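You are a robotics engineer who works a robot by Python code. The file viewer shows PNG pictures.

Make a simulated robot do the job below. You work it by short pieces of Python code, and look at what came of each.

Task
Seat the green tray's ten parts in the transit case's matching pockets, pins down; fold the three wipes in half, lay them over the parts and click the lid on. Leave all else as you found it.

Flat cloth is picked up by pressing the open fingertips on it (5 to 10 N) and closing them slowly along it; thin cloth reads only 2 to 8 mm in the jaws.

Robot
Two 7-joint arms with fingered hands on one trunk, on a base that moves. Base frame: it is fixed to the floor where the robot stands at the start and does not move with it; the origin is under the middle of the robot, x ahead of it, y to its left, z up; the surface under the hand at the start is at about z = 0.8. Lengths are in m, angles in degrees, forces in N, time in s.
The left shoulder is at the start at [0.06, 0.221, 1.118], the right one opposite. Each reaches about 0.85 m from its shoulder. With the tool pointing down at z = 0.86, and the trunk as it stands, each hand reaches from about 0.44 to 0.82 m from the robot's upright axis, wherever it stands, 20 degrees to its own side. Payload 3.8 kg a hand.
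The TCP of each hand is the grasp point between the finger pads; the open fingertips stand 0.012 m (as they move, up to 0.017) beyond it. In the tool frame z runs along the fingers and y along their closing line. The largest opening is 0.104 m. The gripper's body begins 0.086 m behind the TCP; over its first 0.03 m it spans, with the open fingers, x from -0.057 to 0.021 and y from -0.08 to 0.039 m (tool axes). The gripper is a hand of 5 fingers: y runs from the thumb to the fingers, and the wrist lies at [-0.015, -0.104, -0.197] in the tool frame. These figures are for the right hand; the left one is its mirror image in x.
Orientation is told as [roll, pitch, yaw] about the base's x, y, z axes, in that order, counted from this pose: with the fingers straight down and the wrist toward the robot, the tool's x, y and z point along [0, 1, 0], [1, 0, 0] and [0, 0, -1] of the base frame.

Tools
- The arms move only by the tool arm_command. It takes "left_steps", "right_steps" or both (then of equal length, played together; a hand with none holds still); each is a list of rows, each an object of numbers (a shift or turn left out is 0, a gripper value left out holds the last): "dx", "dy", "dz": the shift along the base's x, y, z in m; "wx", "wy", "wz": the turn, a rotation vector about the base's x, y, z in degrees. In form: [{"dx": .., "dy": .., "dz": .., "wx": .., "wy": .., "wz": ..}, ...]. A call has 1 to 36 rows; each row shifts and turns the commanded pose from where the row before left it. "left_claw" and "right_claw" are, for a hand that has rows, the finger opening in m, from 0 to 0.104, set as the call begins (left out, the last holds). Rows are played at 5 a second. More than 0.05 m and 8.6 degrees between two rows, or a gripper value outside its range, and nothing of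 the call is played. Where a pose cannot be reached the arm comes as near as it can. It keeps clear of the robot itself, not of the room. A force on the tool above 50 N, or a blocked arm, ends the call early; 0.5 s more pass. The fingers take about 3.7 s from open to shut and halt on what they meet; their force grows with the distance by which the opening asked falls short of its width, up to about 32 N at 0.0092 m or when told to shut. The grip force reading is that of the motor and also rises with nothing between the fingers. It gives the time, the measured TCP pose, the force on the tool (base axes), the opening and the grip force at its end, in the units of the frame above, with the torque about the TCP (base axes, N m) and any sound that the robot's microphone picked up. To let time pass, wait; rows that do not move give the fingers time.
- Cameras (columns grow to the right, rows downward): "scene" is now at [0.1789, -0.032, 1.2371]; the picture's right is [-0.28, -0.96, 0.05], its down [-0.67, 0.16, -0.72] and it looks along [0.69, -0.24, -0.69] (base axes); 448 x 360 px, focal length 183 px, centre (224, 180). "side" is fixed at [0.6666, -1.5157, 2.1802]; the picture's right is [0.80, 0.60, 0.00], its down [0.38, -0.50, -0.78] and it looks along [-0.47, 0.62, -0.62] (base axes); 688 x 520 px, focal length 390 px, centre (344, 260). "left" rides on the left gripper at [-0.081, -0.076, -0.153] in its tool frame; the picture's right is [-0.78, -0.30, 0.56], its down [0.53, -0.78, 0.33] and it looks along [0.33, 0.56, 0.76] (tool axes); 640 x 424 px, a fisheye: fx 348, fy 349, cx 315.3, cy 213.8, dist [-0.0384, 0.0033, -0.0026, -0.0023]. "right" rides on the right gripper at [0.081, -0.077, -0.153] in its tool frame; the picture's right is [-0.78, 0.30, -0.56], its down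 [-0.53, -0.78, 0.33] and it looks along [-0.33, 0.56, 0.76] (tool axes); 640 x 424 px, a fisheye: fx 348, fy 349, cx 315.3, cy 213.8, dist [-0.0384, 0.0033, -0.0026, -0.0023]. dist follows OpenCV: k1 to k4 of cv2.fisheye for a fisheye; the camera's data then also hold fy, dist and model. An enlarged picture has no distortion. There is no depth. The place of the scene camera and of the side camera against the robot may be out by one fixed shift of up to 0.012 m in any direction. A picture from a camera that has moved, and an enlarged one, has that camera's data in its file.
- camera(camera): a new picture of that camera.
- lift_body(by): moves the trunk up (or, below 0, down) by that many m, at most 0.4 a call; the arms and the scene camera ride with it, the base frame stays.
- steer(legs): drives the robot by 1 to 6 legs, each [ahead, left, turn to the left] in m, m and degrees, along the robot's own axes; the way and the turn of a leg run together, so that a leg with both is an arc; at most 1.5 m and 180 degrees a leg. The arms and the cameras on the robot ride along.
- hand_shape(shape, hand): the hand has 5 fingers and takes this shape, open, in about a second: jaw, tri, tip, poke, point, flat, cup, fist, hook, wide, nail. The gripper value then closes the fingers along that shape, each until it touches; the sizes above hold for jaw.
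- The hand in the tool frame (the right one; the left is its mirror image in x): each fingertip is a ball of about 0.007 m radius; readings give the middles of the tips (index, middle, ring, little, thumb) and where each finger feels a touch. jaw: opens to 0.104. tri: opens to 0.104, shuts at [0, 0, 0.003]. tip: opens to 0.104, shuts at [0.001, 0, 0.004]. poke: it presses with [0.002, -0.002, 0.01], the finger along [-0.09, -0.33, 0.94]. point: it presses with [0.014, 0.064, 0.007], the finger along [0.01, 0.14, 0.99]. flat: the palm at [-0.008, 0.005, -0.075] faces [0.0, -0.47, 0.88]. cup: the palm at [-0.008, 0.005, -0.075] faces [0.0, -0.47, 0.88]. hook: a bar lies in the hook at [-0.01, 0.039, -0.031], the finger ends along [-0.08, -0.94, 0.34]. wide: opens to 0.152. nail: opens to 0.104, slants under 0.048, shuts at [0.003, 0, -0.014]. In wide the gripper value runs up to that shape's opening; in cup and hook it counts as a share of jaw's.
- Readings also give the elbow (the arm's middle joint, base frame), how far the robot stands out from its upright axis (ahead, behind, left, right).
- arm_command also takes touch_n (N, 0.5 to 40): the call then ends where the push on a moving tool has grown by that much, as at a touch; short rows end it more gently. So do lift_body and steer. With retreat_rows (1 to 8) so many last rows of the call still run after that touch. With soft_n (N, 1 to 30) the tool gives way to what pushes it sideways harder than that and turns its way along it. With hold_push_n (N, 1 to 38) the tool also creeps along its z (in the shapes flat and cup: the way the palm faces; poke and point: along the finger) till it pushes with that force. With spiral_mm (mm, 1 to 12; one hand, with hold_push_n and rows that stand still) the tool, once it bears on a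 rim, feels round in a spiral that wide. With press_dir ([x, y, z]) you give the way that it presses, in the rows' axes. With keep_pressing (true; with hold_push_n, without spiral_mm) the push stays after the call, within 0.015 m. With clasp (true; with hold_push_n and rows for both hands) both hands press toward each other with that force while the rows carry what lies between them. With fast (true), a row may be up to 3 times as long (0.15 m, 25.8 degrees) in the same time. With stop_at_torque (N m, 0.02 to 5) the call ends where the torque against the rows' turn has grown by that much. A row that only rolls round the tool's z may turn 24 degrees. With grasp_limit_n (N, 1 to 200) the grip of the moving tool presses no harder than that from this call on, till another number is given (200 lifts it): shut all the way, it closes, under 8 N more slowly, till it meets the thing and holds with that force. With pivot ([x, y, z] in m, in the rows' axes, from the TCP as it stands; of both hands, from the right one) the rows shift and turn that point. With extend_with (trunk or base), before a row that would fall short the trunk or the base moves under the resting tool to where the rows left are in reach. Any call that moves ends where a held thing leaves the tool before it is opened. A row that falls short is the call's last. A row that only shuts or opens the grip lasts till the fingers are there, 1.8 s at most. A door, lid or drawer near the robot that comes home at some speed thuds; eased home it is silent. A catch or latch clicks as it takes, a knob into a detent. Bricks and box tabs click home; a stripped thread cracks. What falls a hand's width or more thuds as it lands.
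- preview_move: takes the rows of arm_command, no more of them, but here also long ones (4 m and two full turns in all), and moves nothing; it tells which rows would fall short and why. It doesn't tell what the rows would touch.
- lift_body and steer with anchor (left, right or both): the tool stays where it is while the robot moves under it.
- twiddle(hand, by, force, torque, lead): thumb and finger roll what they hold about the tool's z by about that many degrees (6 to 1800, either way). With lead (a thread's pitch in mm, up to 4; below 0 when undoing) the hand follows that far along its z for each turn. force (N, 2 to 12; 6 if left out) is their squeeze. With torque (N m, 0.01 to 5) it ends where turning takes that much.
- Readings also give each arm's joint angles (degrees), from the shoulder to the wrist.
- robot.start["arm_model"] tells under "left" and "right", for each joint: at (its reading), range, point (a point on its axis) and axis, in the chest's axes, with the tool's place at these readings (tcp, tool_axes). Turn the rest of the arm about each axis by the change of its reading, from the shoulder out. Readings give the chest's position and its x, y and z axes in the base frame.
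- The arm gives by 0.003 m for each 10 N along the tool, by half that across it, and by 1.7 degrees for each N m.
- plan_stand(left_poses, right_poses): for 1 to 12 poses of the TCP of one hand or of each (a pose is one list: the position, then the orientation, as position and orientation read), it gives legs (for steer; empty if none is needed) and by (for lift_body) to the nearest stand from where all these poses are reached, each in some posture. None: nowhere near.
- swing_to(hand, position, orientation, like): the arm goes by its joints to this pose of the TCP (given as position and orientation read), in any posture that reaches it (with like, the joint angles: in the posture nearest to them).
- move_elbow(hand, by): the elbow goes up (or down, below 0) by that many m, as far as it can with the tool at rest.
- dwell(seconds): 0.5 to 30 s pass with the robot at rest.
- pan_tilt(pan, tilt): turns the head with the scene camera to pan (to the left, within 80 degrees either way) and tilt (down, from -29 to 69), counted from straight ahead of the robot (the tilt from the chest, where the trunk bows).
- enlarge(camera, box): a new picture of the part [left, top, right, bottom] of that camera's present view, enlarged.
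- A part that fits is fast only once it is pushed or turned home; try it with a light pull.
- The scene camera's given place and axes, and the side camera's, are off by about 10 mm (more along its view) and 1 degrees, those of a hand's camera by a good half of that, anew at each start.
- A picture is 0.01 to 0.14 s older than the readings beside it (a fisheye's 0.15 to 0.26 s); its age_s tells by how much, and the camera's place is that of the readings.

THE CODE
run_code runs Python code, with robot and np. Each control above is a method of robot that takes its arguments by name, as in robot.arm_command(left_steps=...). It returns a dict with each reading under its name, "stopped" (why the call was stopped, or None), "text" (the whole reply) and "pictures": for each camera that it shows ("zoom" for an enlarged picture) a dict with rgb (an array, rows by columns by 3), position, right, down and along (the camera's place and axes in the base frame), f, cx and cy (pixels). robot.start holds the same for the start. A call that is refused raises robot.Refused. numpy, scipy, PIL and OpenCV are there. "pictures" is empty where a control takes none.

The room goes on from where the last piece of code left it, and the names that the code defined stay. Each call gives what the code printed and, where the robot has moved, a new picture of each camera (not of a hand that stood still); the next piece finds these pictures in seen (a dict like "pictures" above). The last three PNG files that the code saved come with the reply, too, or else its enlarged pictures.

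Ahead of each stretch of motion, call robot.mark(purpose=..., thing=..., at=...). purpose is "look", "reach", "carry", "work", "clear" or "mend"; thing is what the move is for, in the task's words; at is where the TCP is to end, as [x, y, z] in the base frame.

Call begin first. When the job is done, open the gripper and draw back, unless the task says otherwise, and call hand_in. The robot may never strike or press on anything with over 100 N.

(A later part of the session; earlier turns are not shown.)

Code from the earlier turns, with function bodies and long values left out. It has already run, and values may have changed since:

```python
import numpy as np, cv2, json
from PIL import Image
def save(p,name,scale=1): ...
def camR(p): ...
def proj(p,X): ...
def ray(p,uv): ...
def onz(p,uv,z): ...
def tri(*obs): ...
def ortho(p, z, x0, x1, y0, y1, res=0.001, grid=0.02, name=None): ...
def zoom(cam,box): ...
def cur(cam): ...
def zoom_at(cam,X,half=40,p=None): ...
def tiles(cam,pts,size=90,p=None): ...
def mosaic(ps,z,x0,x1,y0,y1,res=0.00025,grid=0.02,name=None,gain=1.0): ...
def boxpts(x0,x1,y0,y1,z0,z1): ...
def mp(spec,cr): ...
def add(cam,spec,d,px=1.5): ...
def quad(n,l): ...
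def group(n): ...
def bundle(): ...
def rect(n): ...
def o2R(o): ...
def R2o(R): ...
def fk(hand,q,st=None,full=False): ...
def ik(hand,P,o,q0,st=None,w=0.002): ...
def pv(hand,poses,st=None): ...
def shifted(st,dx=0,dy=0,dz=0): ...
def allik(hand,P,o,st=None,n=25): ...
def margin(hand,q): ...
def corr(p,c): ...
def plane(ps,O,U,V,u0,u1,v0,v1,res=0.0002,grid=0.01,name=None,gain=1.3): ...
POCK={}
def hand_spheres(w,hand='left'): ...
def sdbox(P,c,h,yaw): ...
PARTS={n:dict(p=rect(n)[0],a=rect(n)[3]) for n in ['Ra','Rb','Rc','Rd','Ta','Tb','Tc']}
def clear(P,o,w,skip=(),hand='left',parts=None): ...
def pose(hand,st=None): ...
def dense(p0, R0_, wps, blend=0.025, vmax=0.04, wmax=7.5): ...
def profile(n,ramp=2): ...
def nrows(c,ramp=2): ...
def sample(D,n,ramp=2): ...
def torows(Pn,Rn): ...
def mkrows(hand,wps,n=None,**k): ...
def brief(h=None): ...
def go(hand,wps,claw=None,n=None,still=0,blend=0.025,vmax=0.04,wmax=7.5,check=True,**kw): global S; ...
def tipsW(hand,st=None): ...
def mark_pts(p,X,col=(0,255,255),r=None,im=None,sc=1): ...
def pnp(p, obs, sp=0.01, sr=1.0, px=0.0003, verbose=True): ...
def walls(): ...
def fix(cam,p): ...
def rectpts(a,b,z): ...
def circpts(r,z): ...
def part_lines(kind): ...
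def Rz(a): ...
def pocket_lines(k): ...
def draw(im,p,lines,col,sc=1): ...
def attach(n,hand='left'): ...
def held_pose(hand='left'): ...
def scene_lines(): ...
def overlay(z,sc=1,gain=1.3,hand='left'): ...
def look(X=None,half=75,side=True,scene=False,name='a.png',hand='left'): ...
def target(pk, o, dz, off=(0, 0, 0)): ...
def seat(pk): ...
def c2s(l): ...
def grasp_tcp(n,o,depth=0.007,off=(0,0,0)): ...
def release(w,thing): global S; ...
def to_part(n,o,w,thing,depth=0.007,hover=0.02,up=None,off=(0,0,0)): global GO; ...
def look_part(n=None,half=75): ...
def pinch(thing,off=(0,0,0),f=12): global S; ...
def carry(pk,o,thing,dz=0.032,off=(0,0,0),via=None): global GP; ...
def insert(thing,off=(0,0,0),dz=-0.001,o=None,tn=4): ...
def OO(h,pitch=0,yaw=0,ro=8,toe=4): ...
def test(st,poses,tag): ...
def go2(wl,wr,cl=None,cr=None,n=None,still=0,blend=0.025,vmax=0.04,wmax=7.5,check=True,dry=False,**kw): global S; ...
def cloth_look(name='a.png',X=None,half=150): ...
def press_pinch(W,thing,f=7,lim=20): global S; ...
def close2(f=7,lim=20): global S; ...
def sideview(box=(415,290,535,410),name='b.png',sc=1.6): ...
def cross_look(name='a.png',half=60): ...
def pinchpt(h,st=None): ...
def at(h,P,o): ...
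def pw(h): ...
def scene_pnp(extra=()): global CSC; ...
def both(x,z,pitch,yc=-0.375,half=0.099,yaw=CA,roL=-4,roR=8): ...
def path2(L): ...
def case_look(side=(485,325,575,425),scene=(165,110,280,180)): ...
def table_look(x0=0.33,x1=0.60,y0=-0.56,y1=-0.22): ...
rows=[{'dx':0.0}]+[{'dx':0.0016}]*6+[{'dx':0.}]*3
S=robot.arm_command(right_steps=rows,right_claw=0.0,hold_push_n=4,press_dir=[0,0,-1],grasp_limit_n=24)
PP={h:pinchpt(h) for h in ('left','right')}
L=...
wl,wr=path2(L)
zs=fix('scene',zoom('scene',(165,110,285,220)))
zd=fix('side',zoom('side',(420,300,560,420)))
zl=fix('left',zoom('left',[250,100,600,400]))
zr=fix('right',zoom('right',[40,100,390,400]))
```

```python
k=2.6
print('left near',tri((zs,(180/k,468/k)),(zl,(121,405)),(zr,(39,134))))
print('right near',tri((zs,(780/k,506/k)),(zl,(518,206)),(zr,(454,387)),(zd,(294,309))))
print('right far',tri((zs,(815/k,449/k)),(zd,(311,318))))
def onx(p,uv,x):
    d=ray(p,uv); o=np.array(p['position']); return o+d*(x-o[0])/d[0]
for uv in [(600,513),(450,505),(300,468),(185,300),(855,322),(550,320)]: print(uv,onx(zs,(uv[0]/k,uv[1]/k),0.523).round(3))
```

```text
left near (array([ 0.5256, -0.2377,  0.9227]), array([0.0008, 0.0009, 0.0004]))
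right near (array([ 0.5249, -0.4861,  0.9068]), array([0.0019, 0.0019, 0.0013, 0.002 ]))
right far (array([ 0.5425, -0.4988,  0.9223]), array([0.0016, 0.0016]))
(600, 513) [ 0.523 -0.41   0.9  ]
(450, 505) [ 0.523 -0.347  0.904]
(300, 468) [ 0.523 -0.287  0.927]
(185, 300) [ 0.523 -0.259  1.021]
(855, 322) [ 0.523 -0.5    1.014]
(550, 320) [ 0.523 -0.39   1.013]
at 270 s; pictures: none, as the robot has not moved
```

```python
kw=dict(yc=-0.392,half=0.099,roL=-3,roR=4)
robot.mark(purpose='carry',thing='folded yellow wipe, laid over the parts',at=[0.656,-0.392,0.876])
L=[both(0.62,1.03,-11,**kw),both(0.745,1.03,-15,**kw),both(0.75,0.985,-15,**kw)]
wl,wr=path2(L)
go2(wl,wr,vmax=0.024)
case_look()
```

```text
left t 273.2 [0.7527, -0.2939, 0.9911] [-3.0, -14.8, -2.8] F [-0.3, 0.1, -0.3] gap 0.0 grip 24.0 q [49, 11, -35, 61, 13, -49, 28]
right t 273.2 [0.7546, -0.4911, 0.9886] [4.3, -14.7, 4.3] F [0.2, 0.7, 0.2] gap 0.0 grip 23.4 q [50, 10, -37, 58, 17, -47, 27]
   left joints allow a turn about the tool's z of: [60.0, -60.0]
   right joints allow a turn about the tool's z of: [60.0, -50.0]
at 274 s; pictures: scene, right, left, side, a.png, b.png, c.png
```

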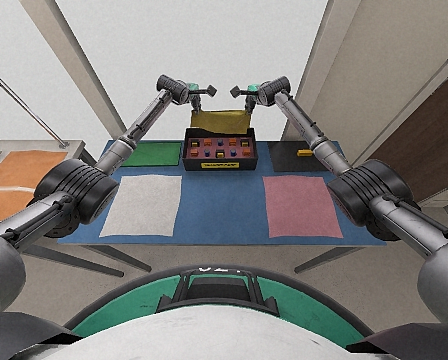

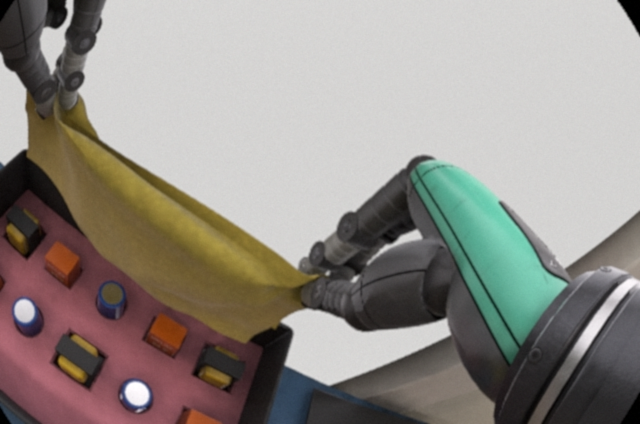

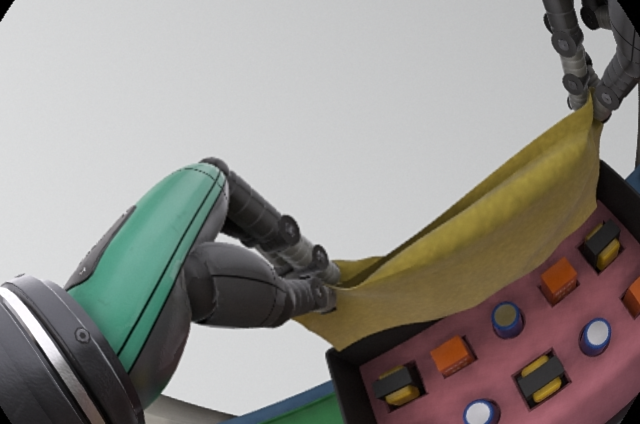

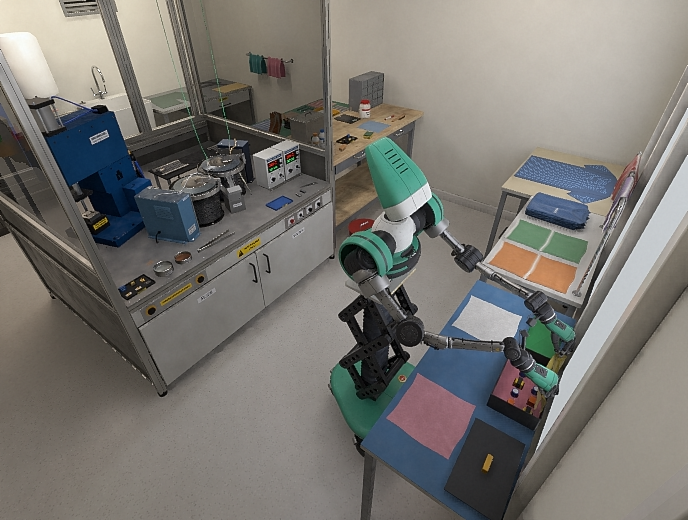

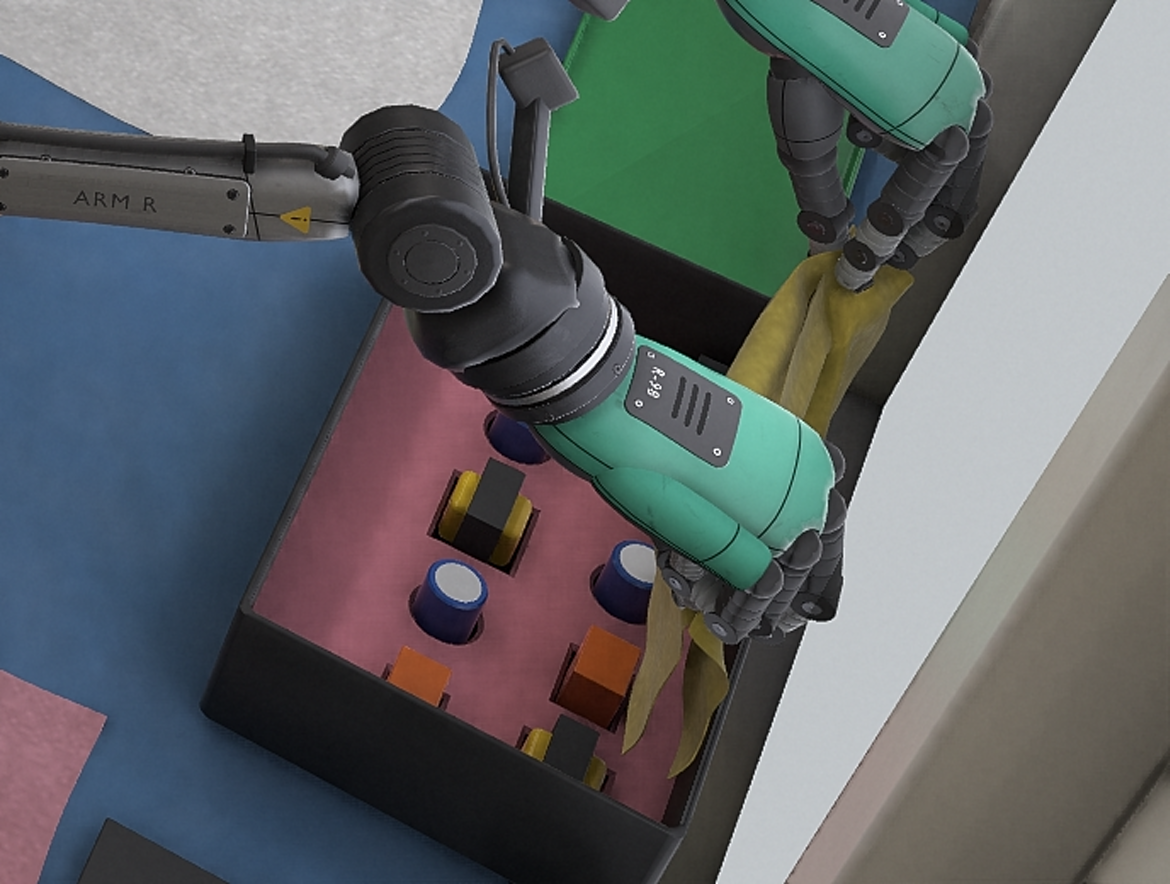

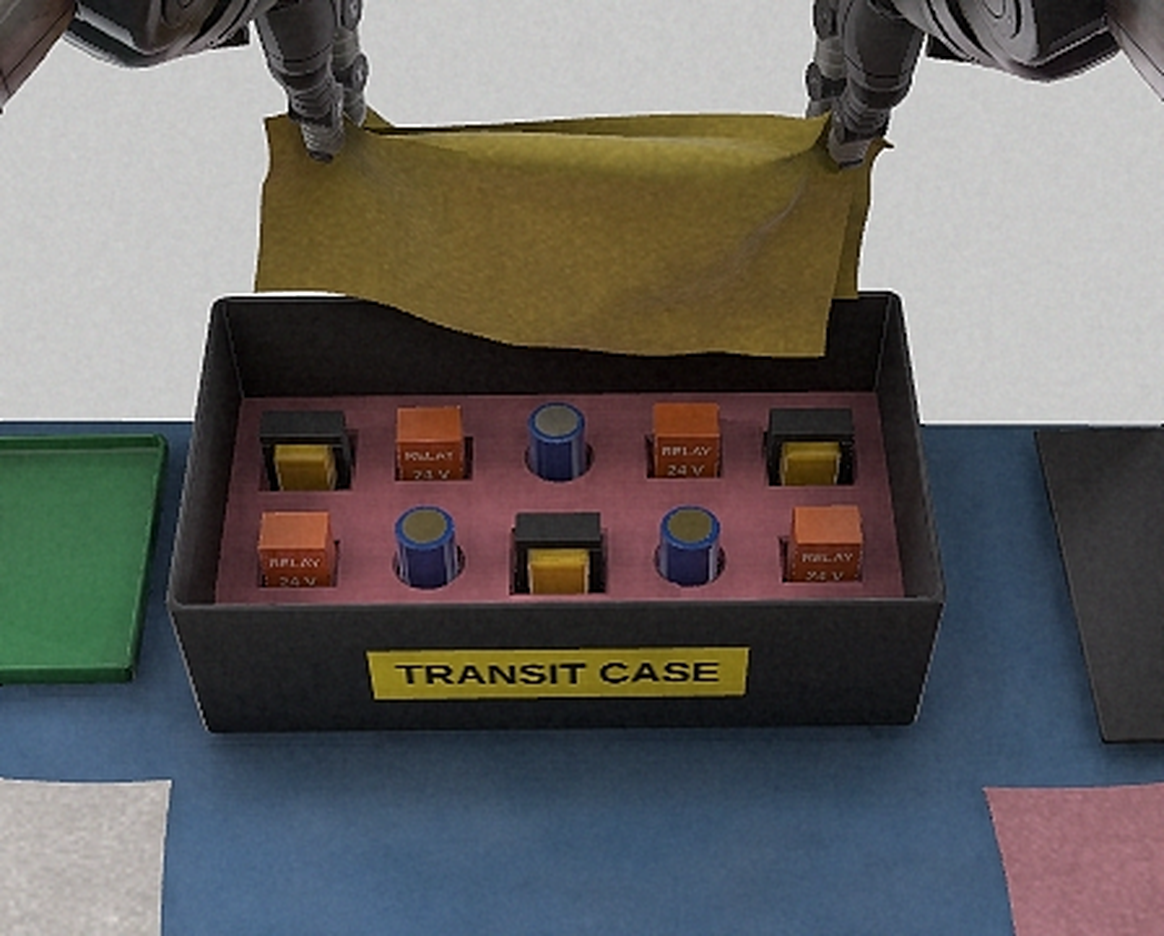

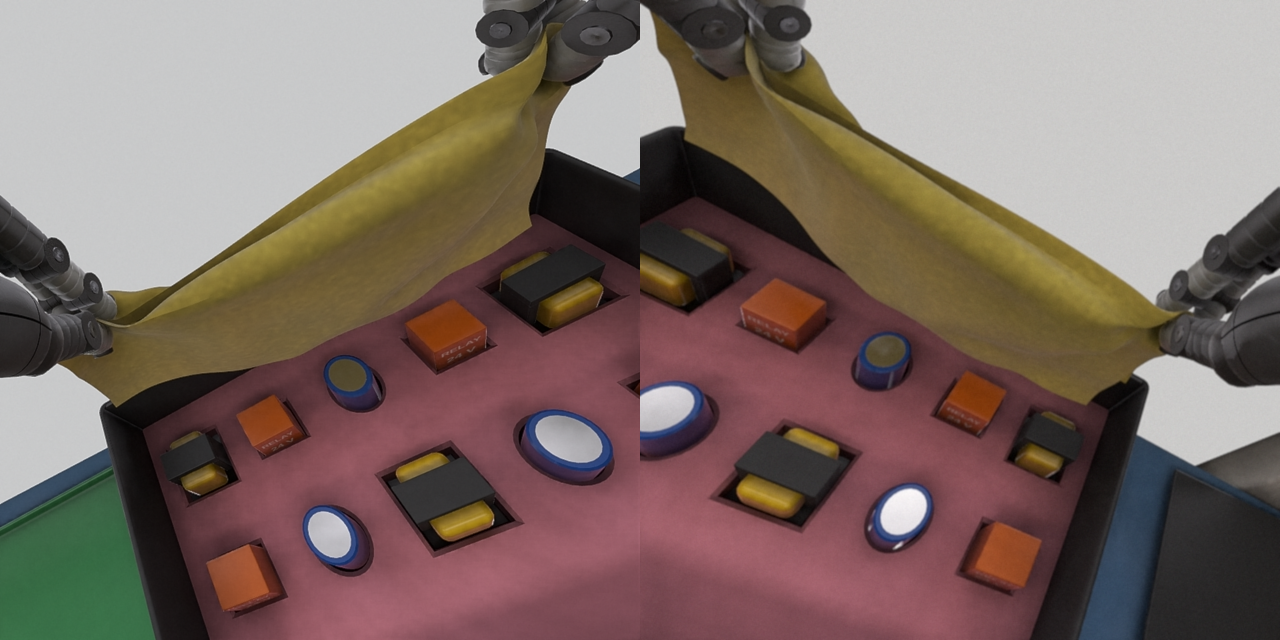

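```python
L=[both(0.748,0.955,-15,**kw),both(0.722,0.932,-13,**kw),both(0.688,0.903,-9,**kw),both(0.656,0.873,-5,**kw)]
wl,wr=path2(L)
go2(wl,wr,vmax=0.011,blend=0.012)
case_look()
```

```text
left t 277.2 [0.659, -0.2939, 0.8776] [-3.1, -5.1, -2.6] F [-0.1, 0.1, -0.1] gap 0.0 grip 24.1 q [34, 15, -38, 71, 12, -52, 33]
right t 277.2 [0.6618, -0.49, 0.8769] [3.6, -5.3, 4.2] F [0.2, 0.2, 0.4] gap 0.0 grip 23.3 q [35, 13, -38, 69, 13, -51, 31]
   left joints allow a turn about the tool's z of: [70.0, -80.0]
   right joints allow a turn about the tool's z of: [70.0, -70.0]
at 277 s; pictures: scene, right, left, side, a.png, b.png, c.png
```

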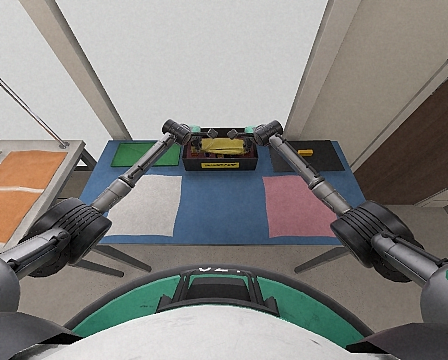

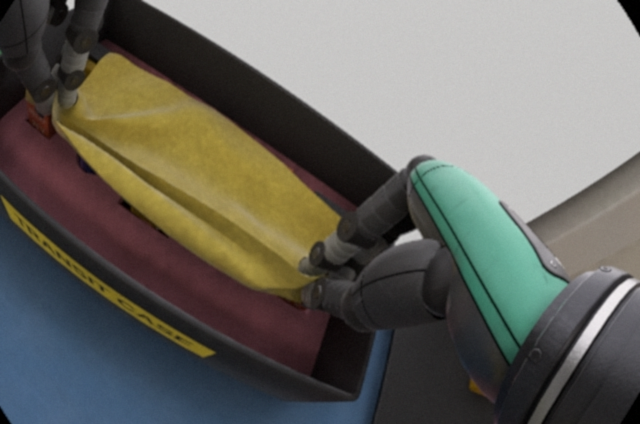

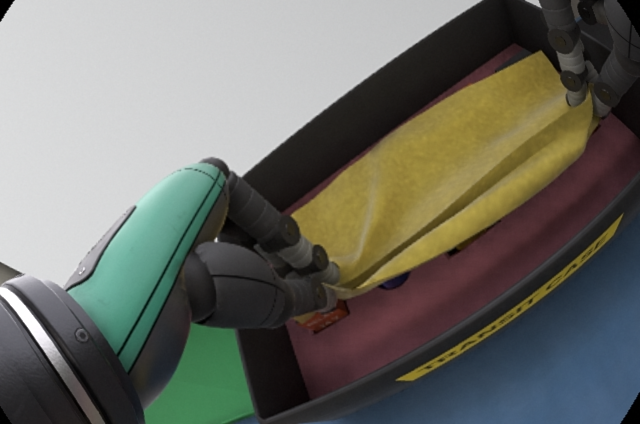

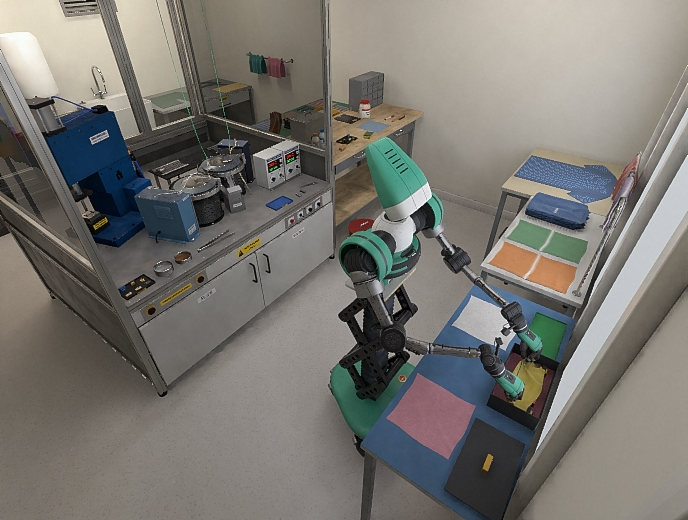

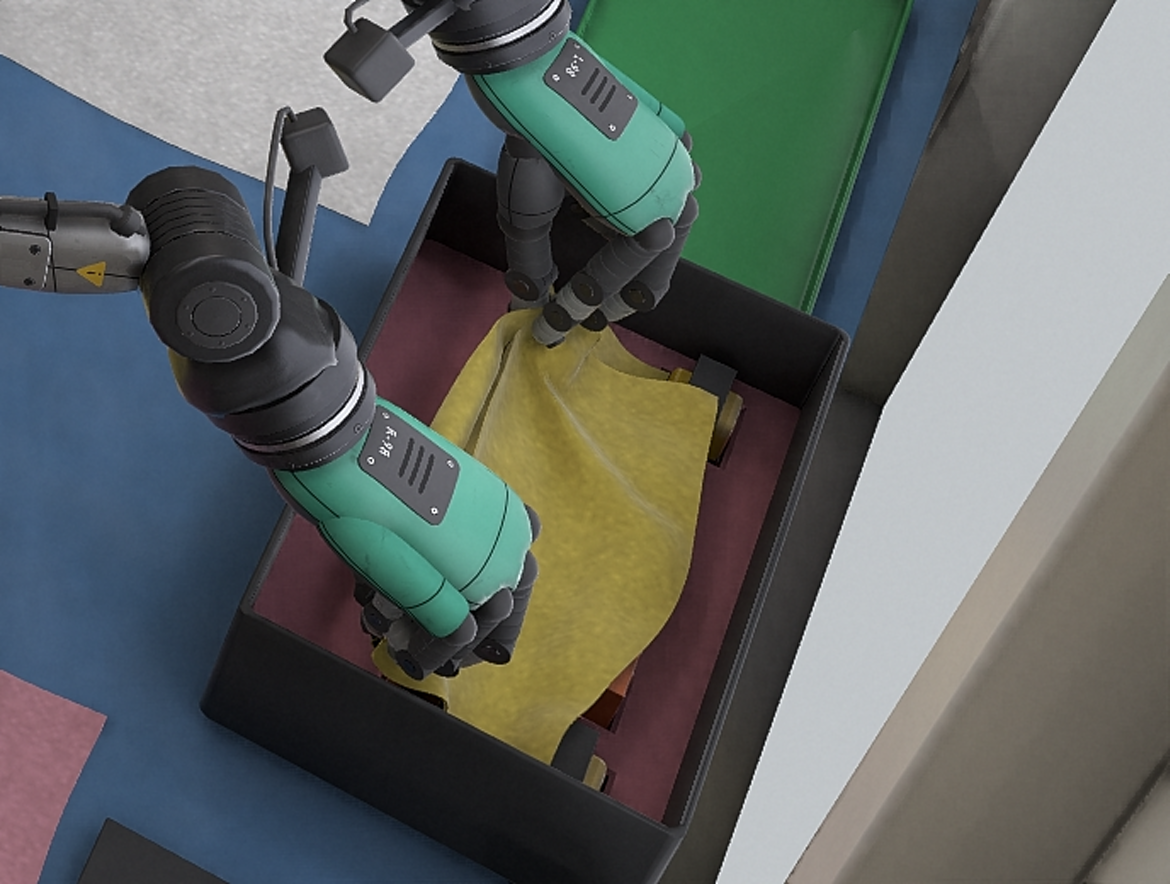

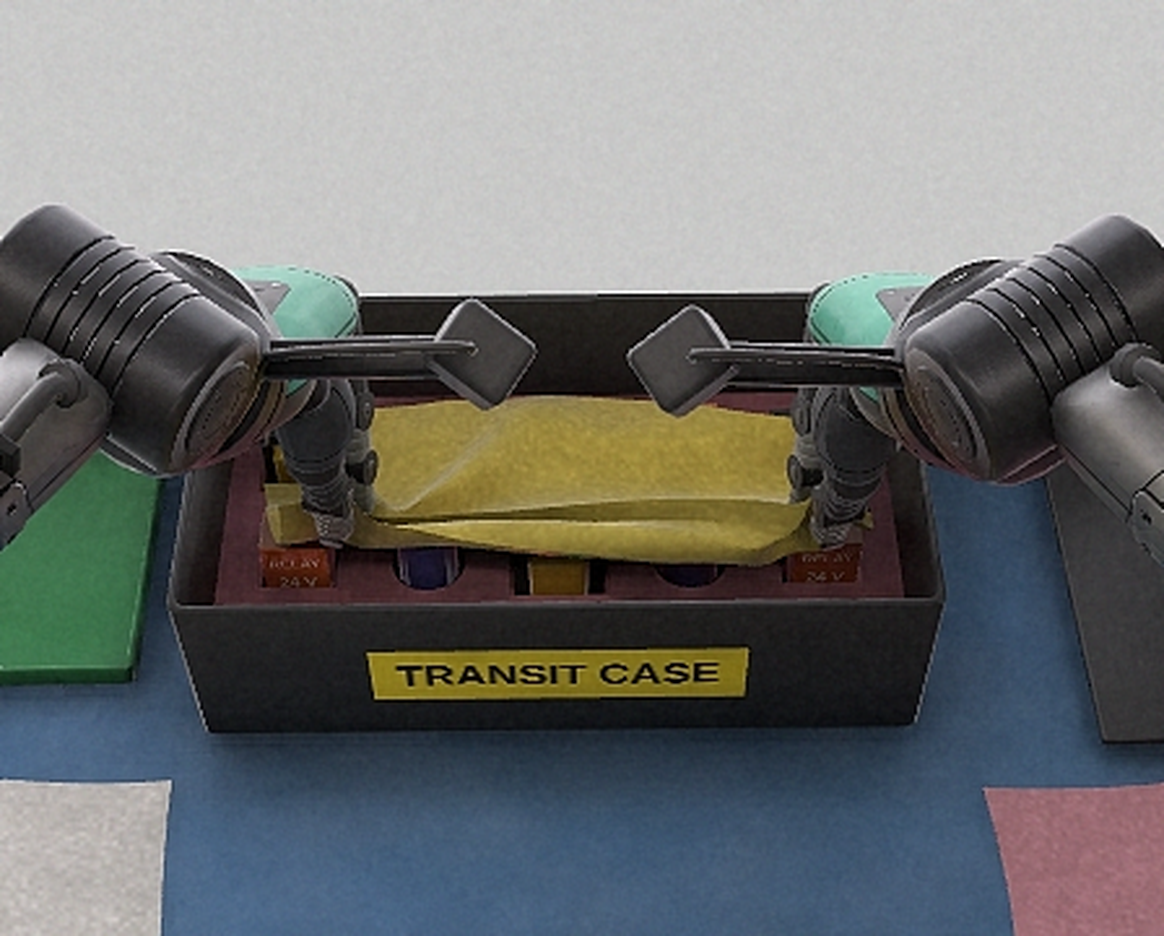

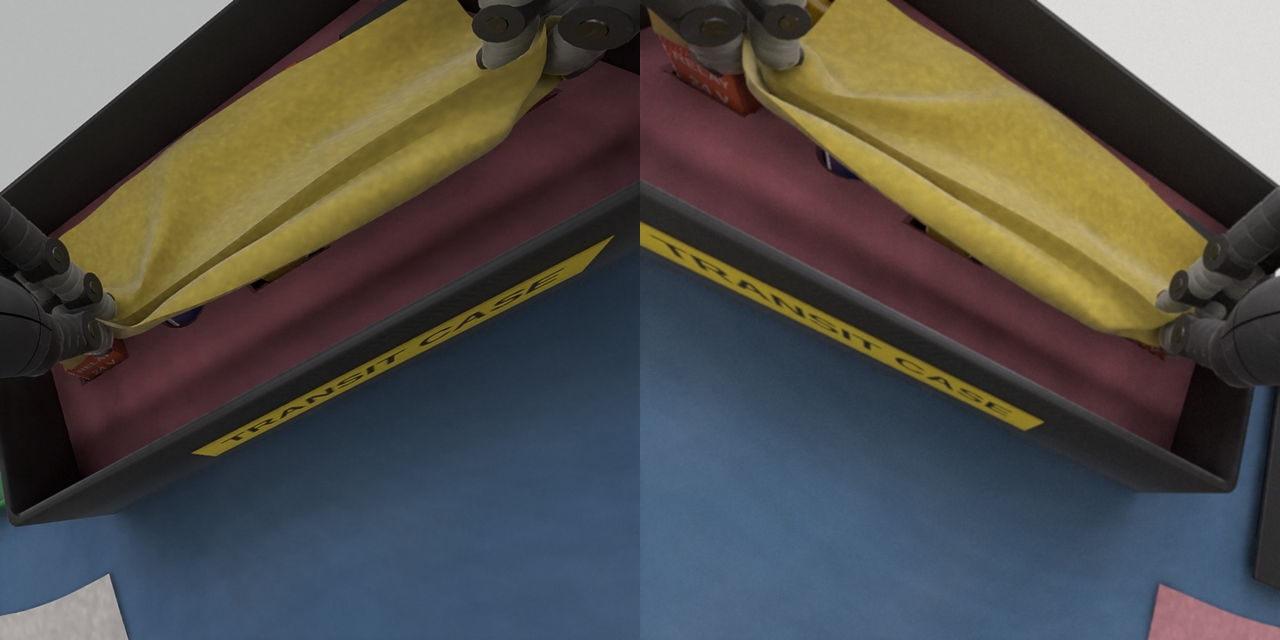

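```python
T=[fix('side',p) for p in tiles('side',boxpts(0.60,0.78,-0.53,-0.23,0.85,0.86),60)]
mosaic(T,0.855,0.59,0.79,-0.55,-0.21,0.00025,0.02,'a.png',gain=1.3)
ims=[zoom_at('right',[0.71,-0.28,0.85],55)['rgb'],zoom_at('left',[0.71,-0.49,0.85],55)['rgb']]
Image.fromarray((255*(np.hstack(ims)/255.)**(1/1.4)).astype(np.uint8)).save('b.png')
z=zoom_at('scene',[0.68,-0.28,0.85],20); z2=zoom_at('scene',[0.68,-0.49,0.85],20)
Image.fromarray((255*(np.hstack([z['rgb'],z2['rgb']])/255.)**(1/1.4)).astype(np.uint8)).resize((1500,603)).save('c.png')
```

```text
at 277 s; pictures: a.png, b.png, c.png
```

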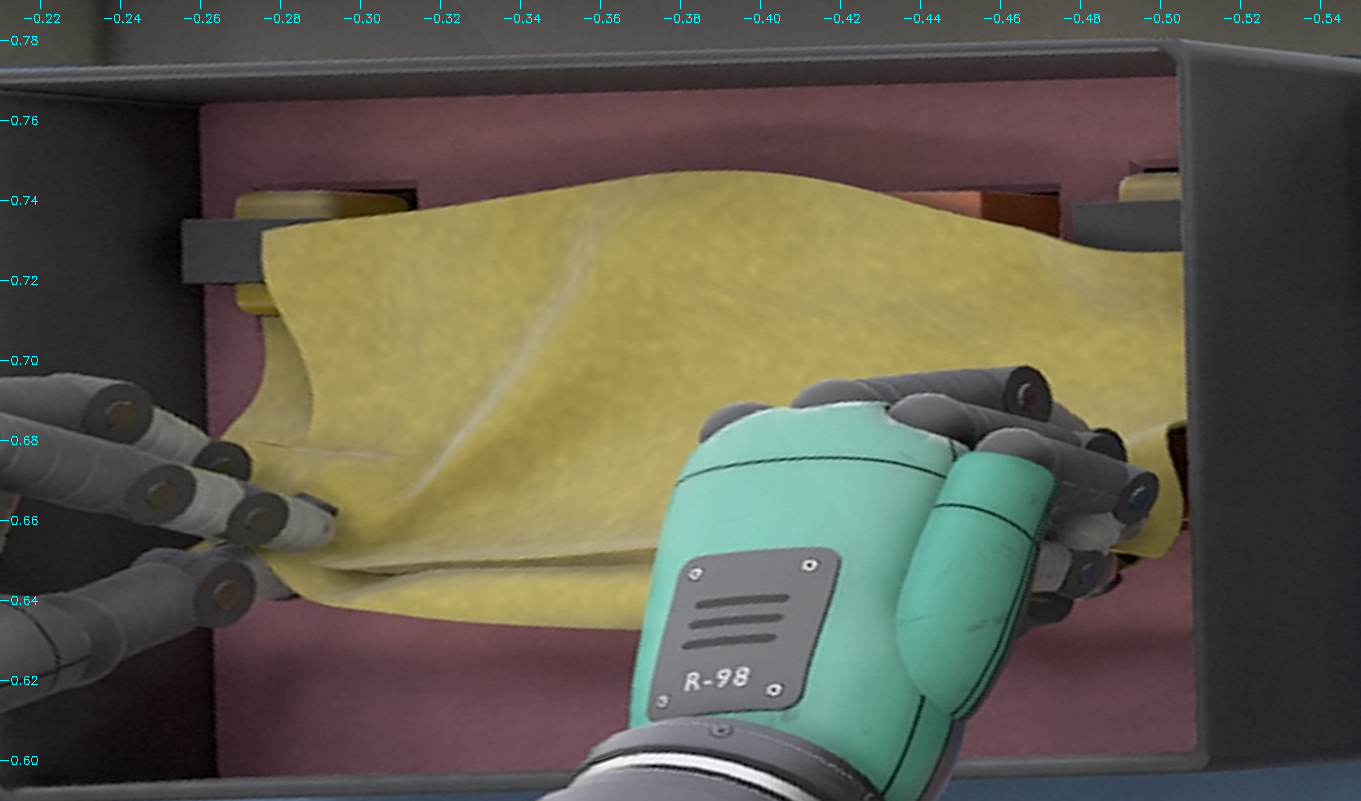

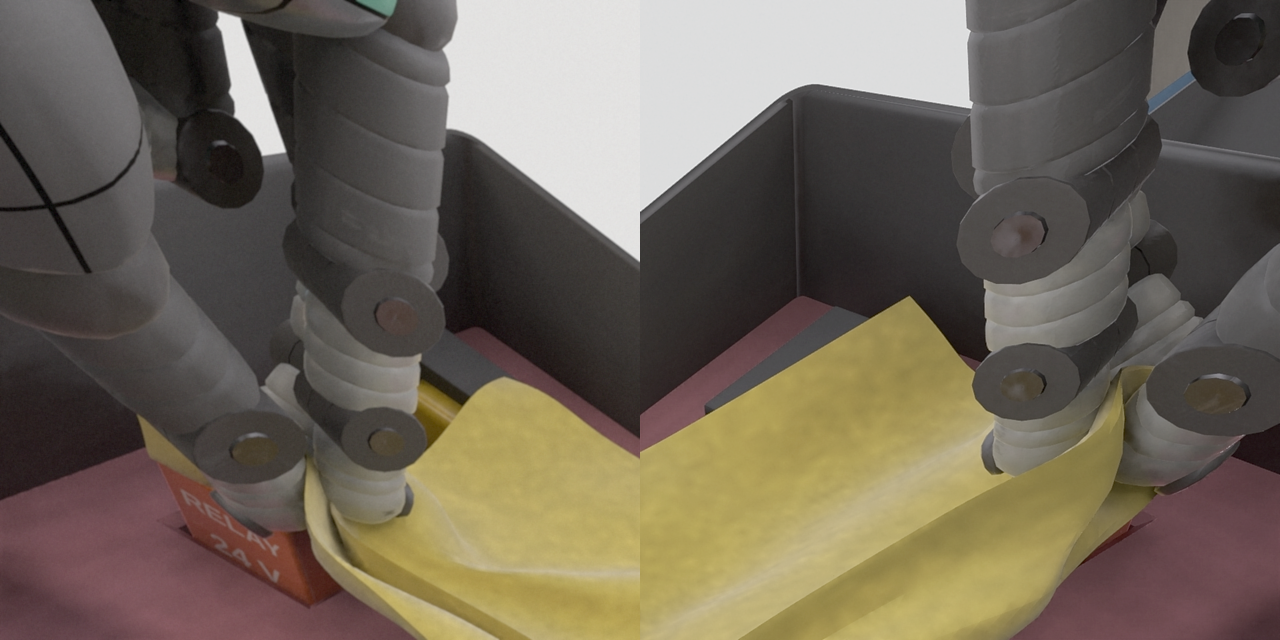

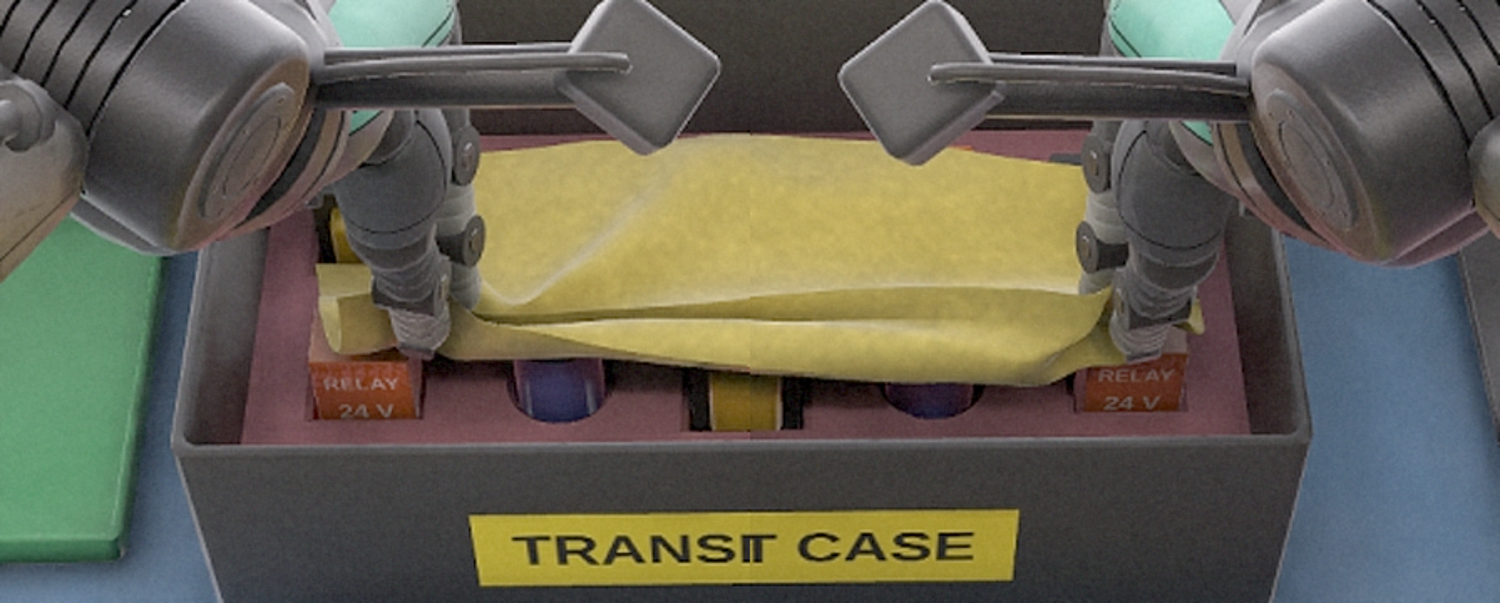

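```python
brief(); print(pw('left'),pw('right'))
kw=dict(yc=-0.392,half=0.1,roL=-3,roR=4)
L=[both(0.68,0.925,-9,**kw),both(0.72,0.985,-13,**kw),both(0.757,0.985,-15,**kw),both(0.757,0.957,-15,**kw)]
wl,wr=path2(L); go2(wl,wr,vmax=0.016,blend=0.015,dry=True)
print(PARTS); print(POCK)
```

```text
left t 277.2 [0.659, -0.2939, 0.8776] [-3.1, -5.1, -2.6] F [-0.1, 0.1, -0.1] gap 0.0 grip 24.1 q [34, 15, -38, 71, 12, -52, 33]
right t 277.2 [0.6618, -0.49, 0.8769] [3.6, -5.3, 4.2] F [0.2, 0.2, 0.4] gap 0.0 grip 23.3 q [35, 13, -38, 69, 13, -51, 31]
   left joints allow a turn about the tool's z of: [70.0, -80.0]
   right joints allow a turn about the tool's z of: [70.0, -70.0]
[ 0.6537 -0.2932  0.873 ] [ 0.6587 -0.4905  0.8728]
14 every row is in reach
left fingertips at the last pose, as now bent (base frame): [[0.759, -0.301, 0.96], [0.762, -0.284, 0.958], [0.739, -0.264, 1.024], [0.738, -0.251, 1.028], [0.751, -0.292, 0.955]]
right fingertips at the last pose, as now bent (base frame): [[0.763, -0.482, 0.96], [0.765, -0.501, 0.959], [0.743, -0.523, 1.023], [0.741, -0.535, 1.026], [0.753, -0.492, 0.956]]
{'Ra': {'p': array([ 0.7311, -0.4361,  0.8499]), 'a': 91.37, 'pk': 'B4'}, 'Rb': {'p': array([ 0.7284, -0.3242,  0.8499]), 'a': 91.37, 'pk': 'B2'}, 'Rc': {'p': array([ 0.6654, -0.2697,  0.8499]), 'a': 91.37, 'pk': 'F1'}, 'Rd': {'p': array([ 0.6708, -0.4935,  0.8499]), 'a': 91.37, 'pk': 'F5'}, 'Ta': {'p': array([ 0.6681, -0.3816,  0.8499]), 'a': 91.37, 'pk': 'F3'}, 'Tb': {'p': array([ 0.7271, -0.2682,  0.8499]), 'a': 91.37, 'pk': 'B1'}, 'Tc': {'p': array([ 0.7325, -0.492 ,  0.8499]), 'a': 91.37, 'pk': 'B5'}, 'c1': {'p': array([ 0.6694, -0.4376,  0.8499]), 'a': 91.37, 'pk': 'F4'}, 'c2': {'p': array([ 0.6668, -0.3256,  0.8499]), 'a': 91.37, 'pk': 'F2'}, 'c3': {'p': array([ 0.7298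, -0.3801,  0.8499]), 'a': 91.37, 'pk': 'B3'}}
{'F1': array([ 0.6654, -0.2697,  0.8266]), 'B1': array([ 0.7271, -0.2682,  0.8266]), 'F2': array([ 0.6668, -0.3256,  0.8266]), 'B2': array([ 0.7284, -0.3242,  0.8266]), 'F3': array([ 0.6681, -0.3816,  0.8266]), 'B3': array([ 0.7298, -0.3801,  0.8266]), 'F4': array([ 0.6694, -0.4376,  0.8266]), 'B4': array([ 0.7311, -0.4361,  0.8266]), 'F5': array([ 0.6708, -0.4935,  0.8266]), 'B5': array([ 0.7325, -0.492 ,  0.8266])}
at 277 s; pictures: scene, side
```

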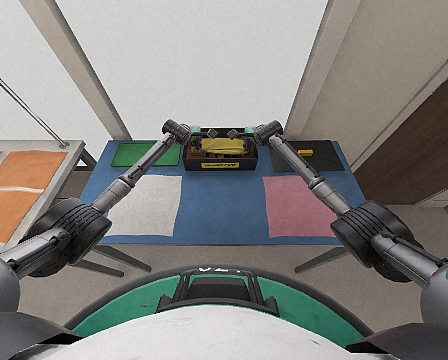

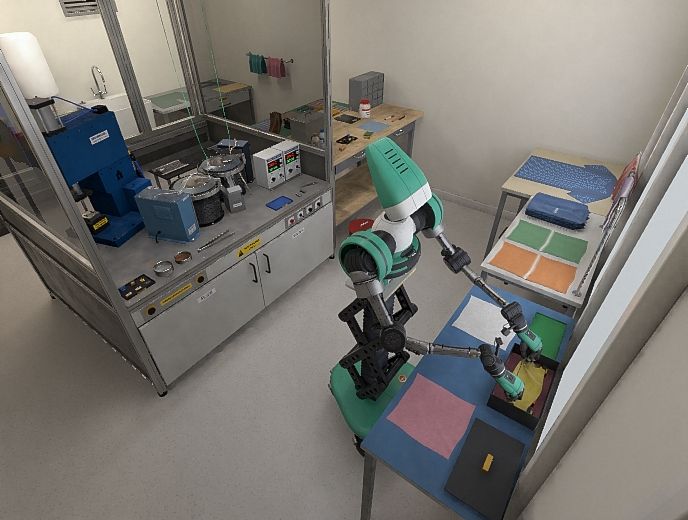

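```python
robot.mark(purpose='mend',thing='yellow wipe: corner fell between the rows, lay it farther in',at=[0.673,-0.392,0.876])
kw=dict(yc=-0.392,half=0.1,roL=-3,roR=4,yaw=0.3)
L=[both(0.685,0.925,-9,**kw),both(0.72,0.987,-13,**kw),both(0.756,0.987,-15,**kw),both(0.757,0.957,-15,**kw)]
wl,wr=path2(L); go2(wl,wr,vmax=0.015,blend=0.012)
case_look()
```

```text
left t 280.9 [0.761, -0.2934, 0.9625] [-2.9, -15.0, -3.7] F [-0.4, -1.0, -0.4] gap 0.0 grip 24.1 q [49, 9, -35, 53, 13, -43, 26]
right t 280.9 [0.7596, -0.4915, 0.9615] [4.0, -14.8, 3.5] F [0.3, 1.3, 0.0] gap 0.0 grip 23.8 q [50, 8, -37, 52, 14, -42, 27]
   left joints allow a turn about the tool's z of: [40.0, -50.0]
   right joints allow a turn about the tool's z of: [50.0, -40.0]
at 281 s; pictures: scene, right, left, side, a.png, b.png, c.png
```

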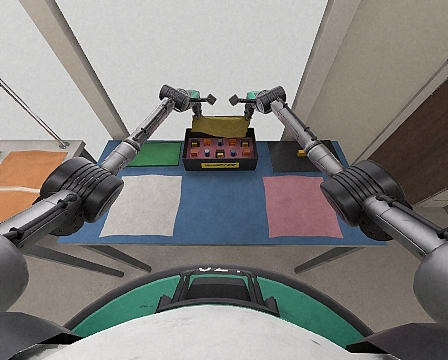

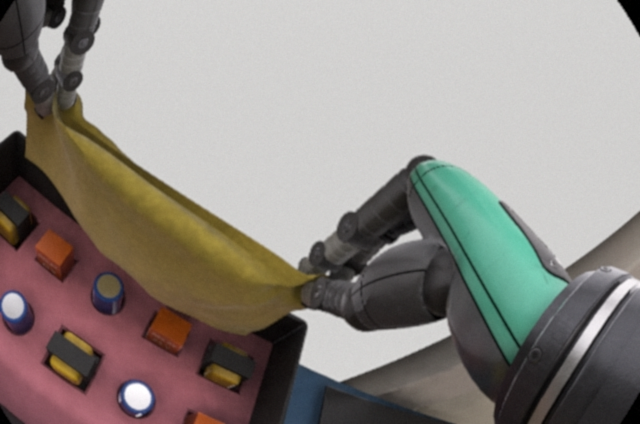

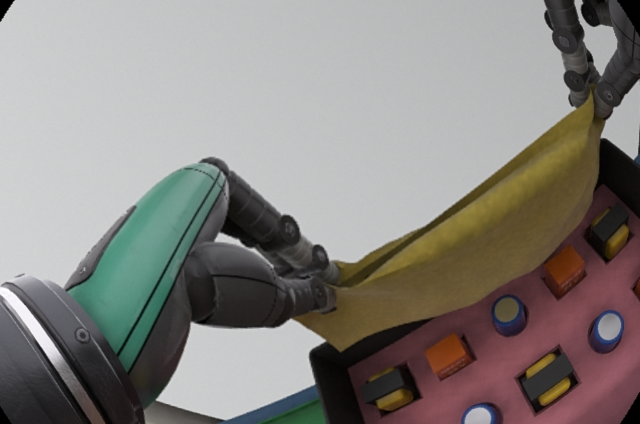

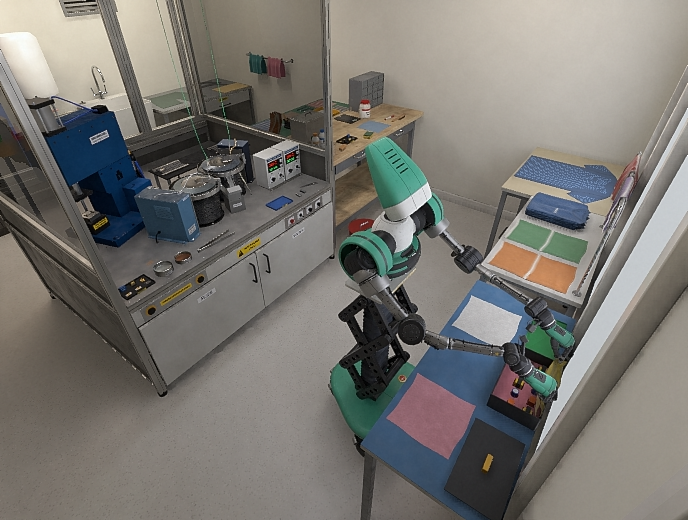

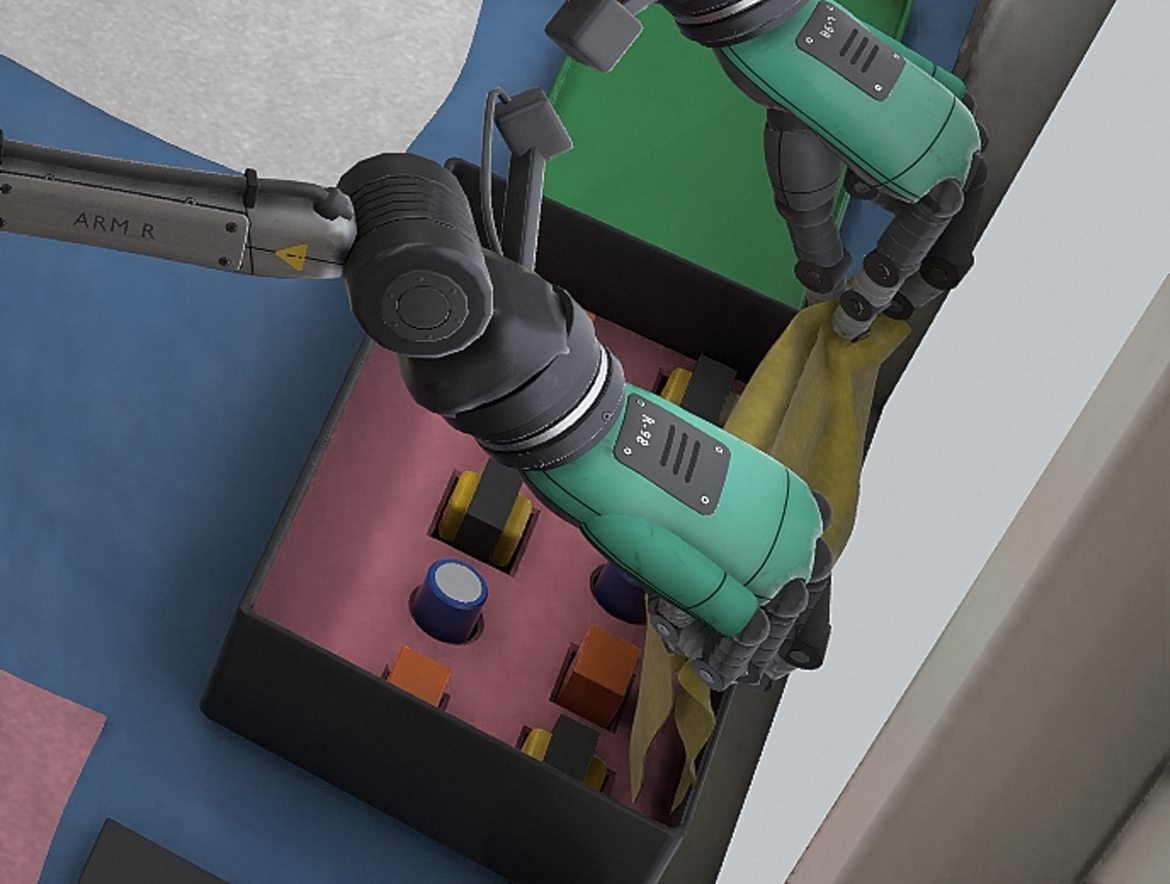

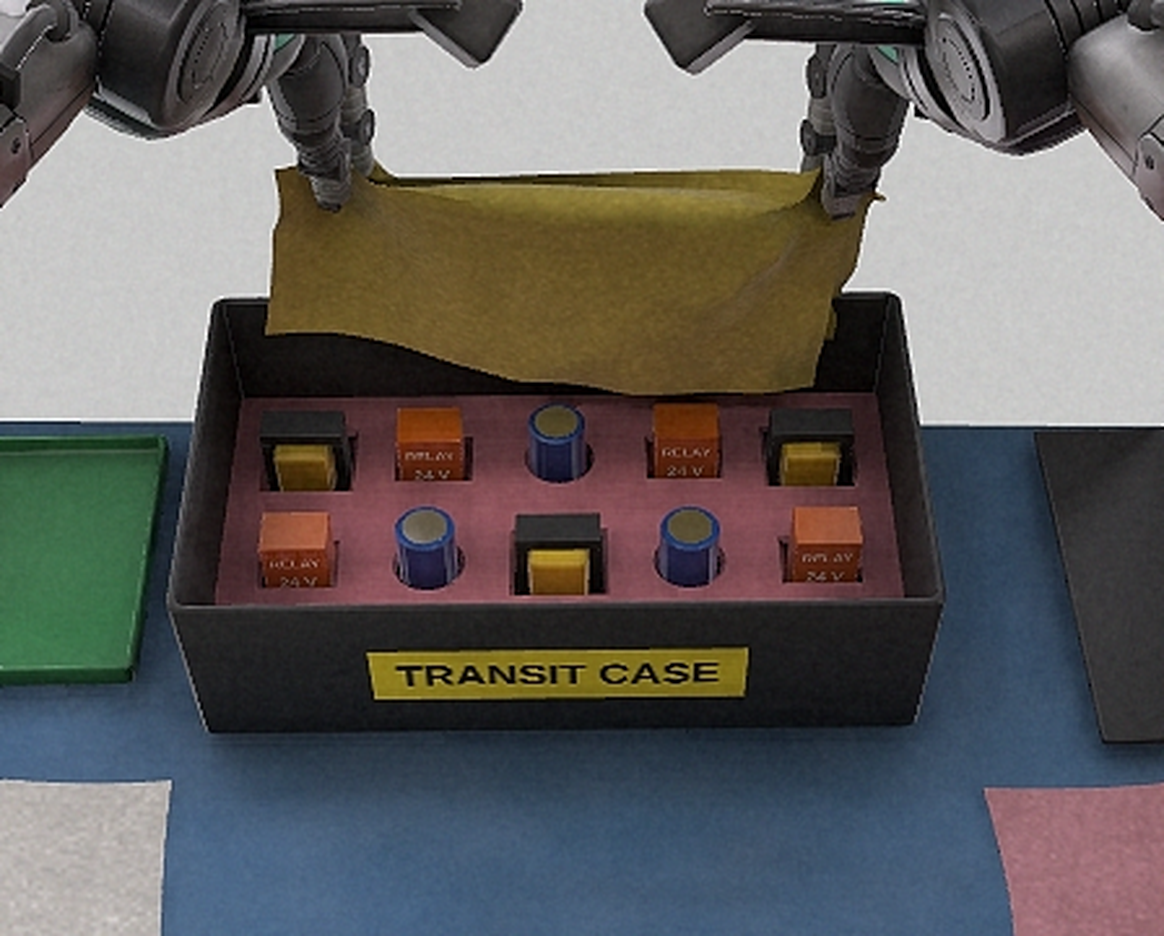

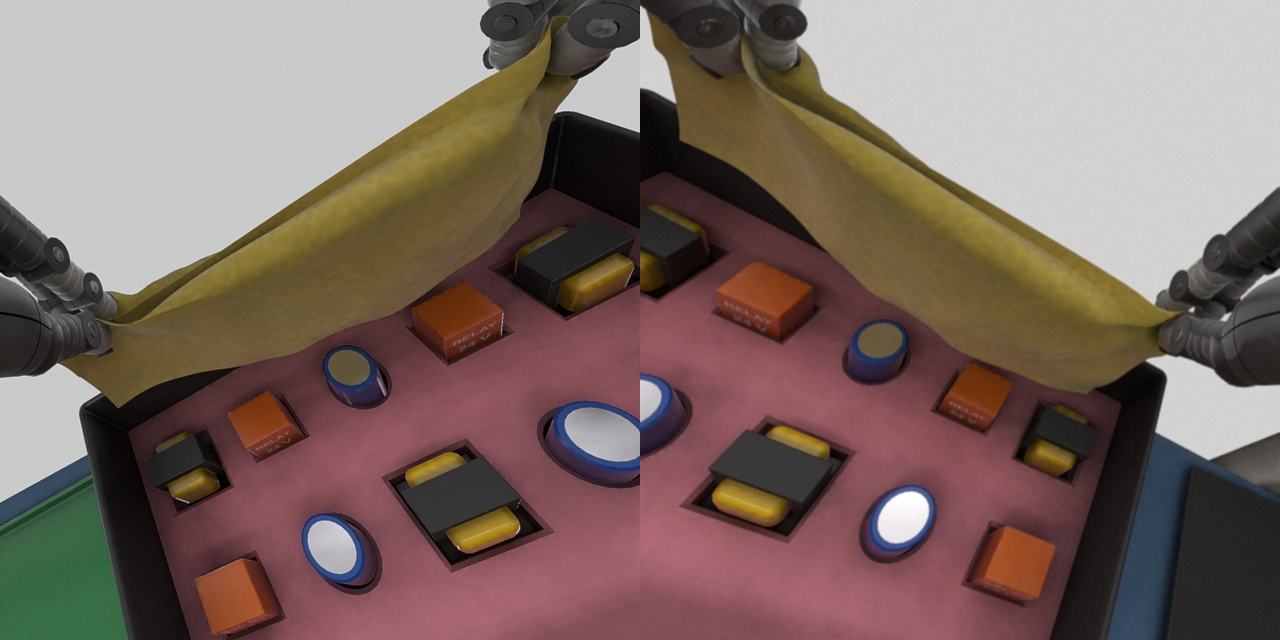

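```python
L=[both(0.75,0.944,-14,**kw),both(0.725,0.925,-12,**kw),both(0.698,0.90,-9,**kw),both(0.673,0.873,-5,**kw)]
wl,wr=path2(L); go2(wl,wr,vmax=0.010,blend=0.012)
def case_top(name='a.png',z=0.855):
    T=[fix('side',p) for p in tiles('side',boxpts(0.60,0.78,-0.53,-0.23,0.85,0.86),60)]
    mosaic(T,z,0.58,0.80,-0.56,-0.20,0.00027,0.02,name,gain=1.3)
case_look(); case_top()
```

```text
left t 284.6 [0.6779, -0.2925, 0.8771] [-3.4, -5.2, -3.7] F [-0.1, -1.6, -0.3] gap 0.0 grip 23.9 q [38, 13, -38, 64, 15, -50, 30]
right t 284.6 [0.6774, -0.4918, 0.8776] [4.0, -5.2, 3.0] F [0.2, 1.9, 0.3] gap 0.0 grip 24.0 q [38, 11, -37, 64, 13, -50, 30]
   left joints allow a turn about the tool's z of: [60.0, -70.0]
   right joints allow a turn about the tool's z of: [70.0, -60.0]
at 291 s; pictures: scene, right, left, side, b.png, c.png, a.png
```

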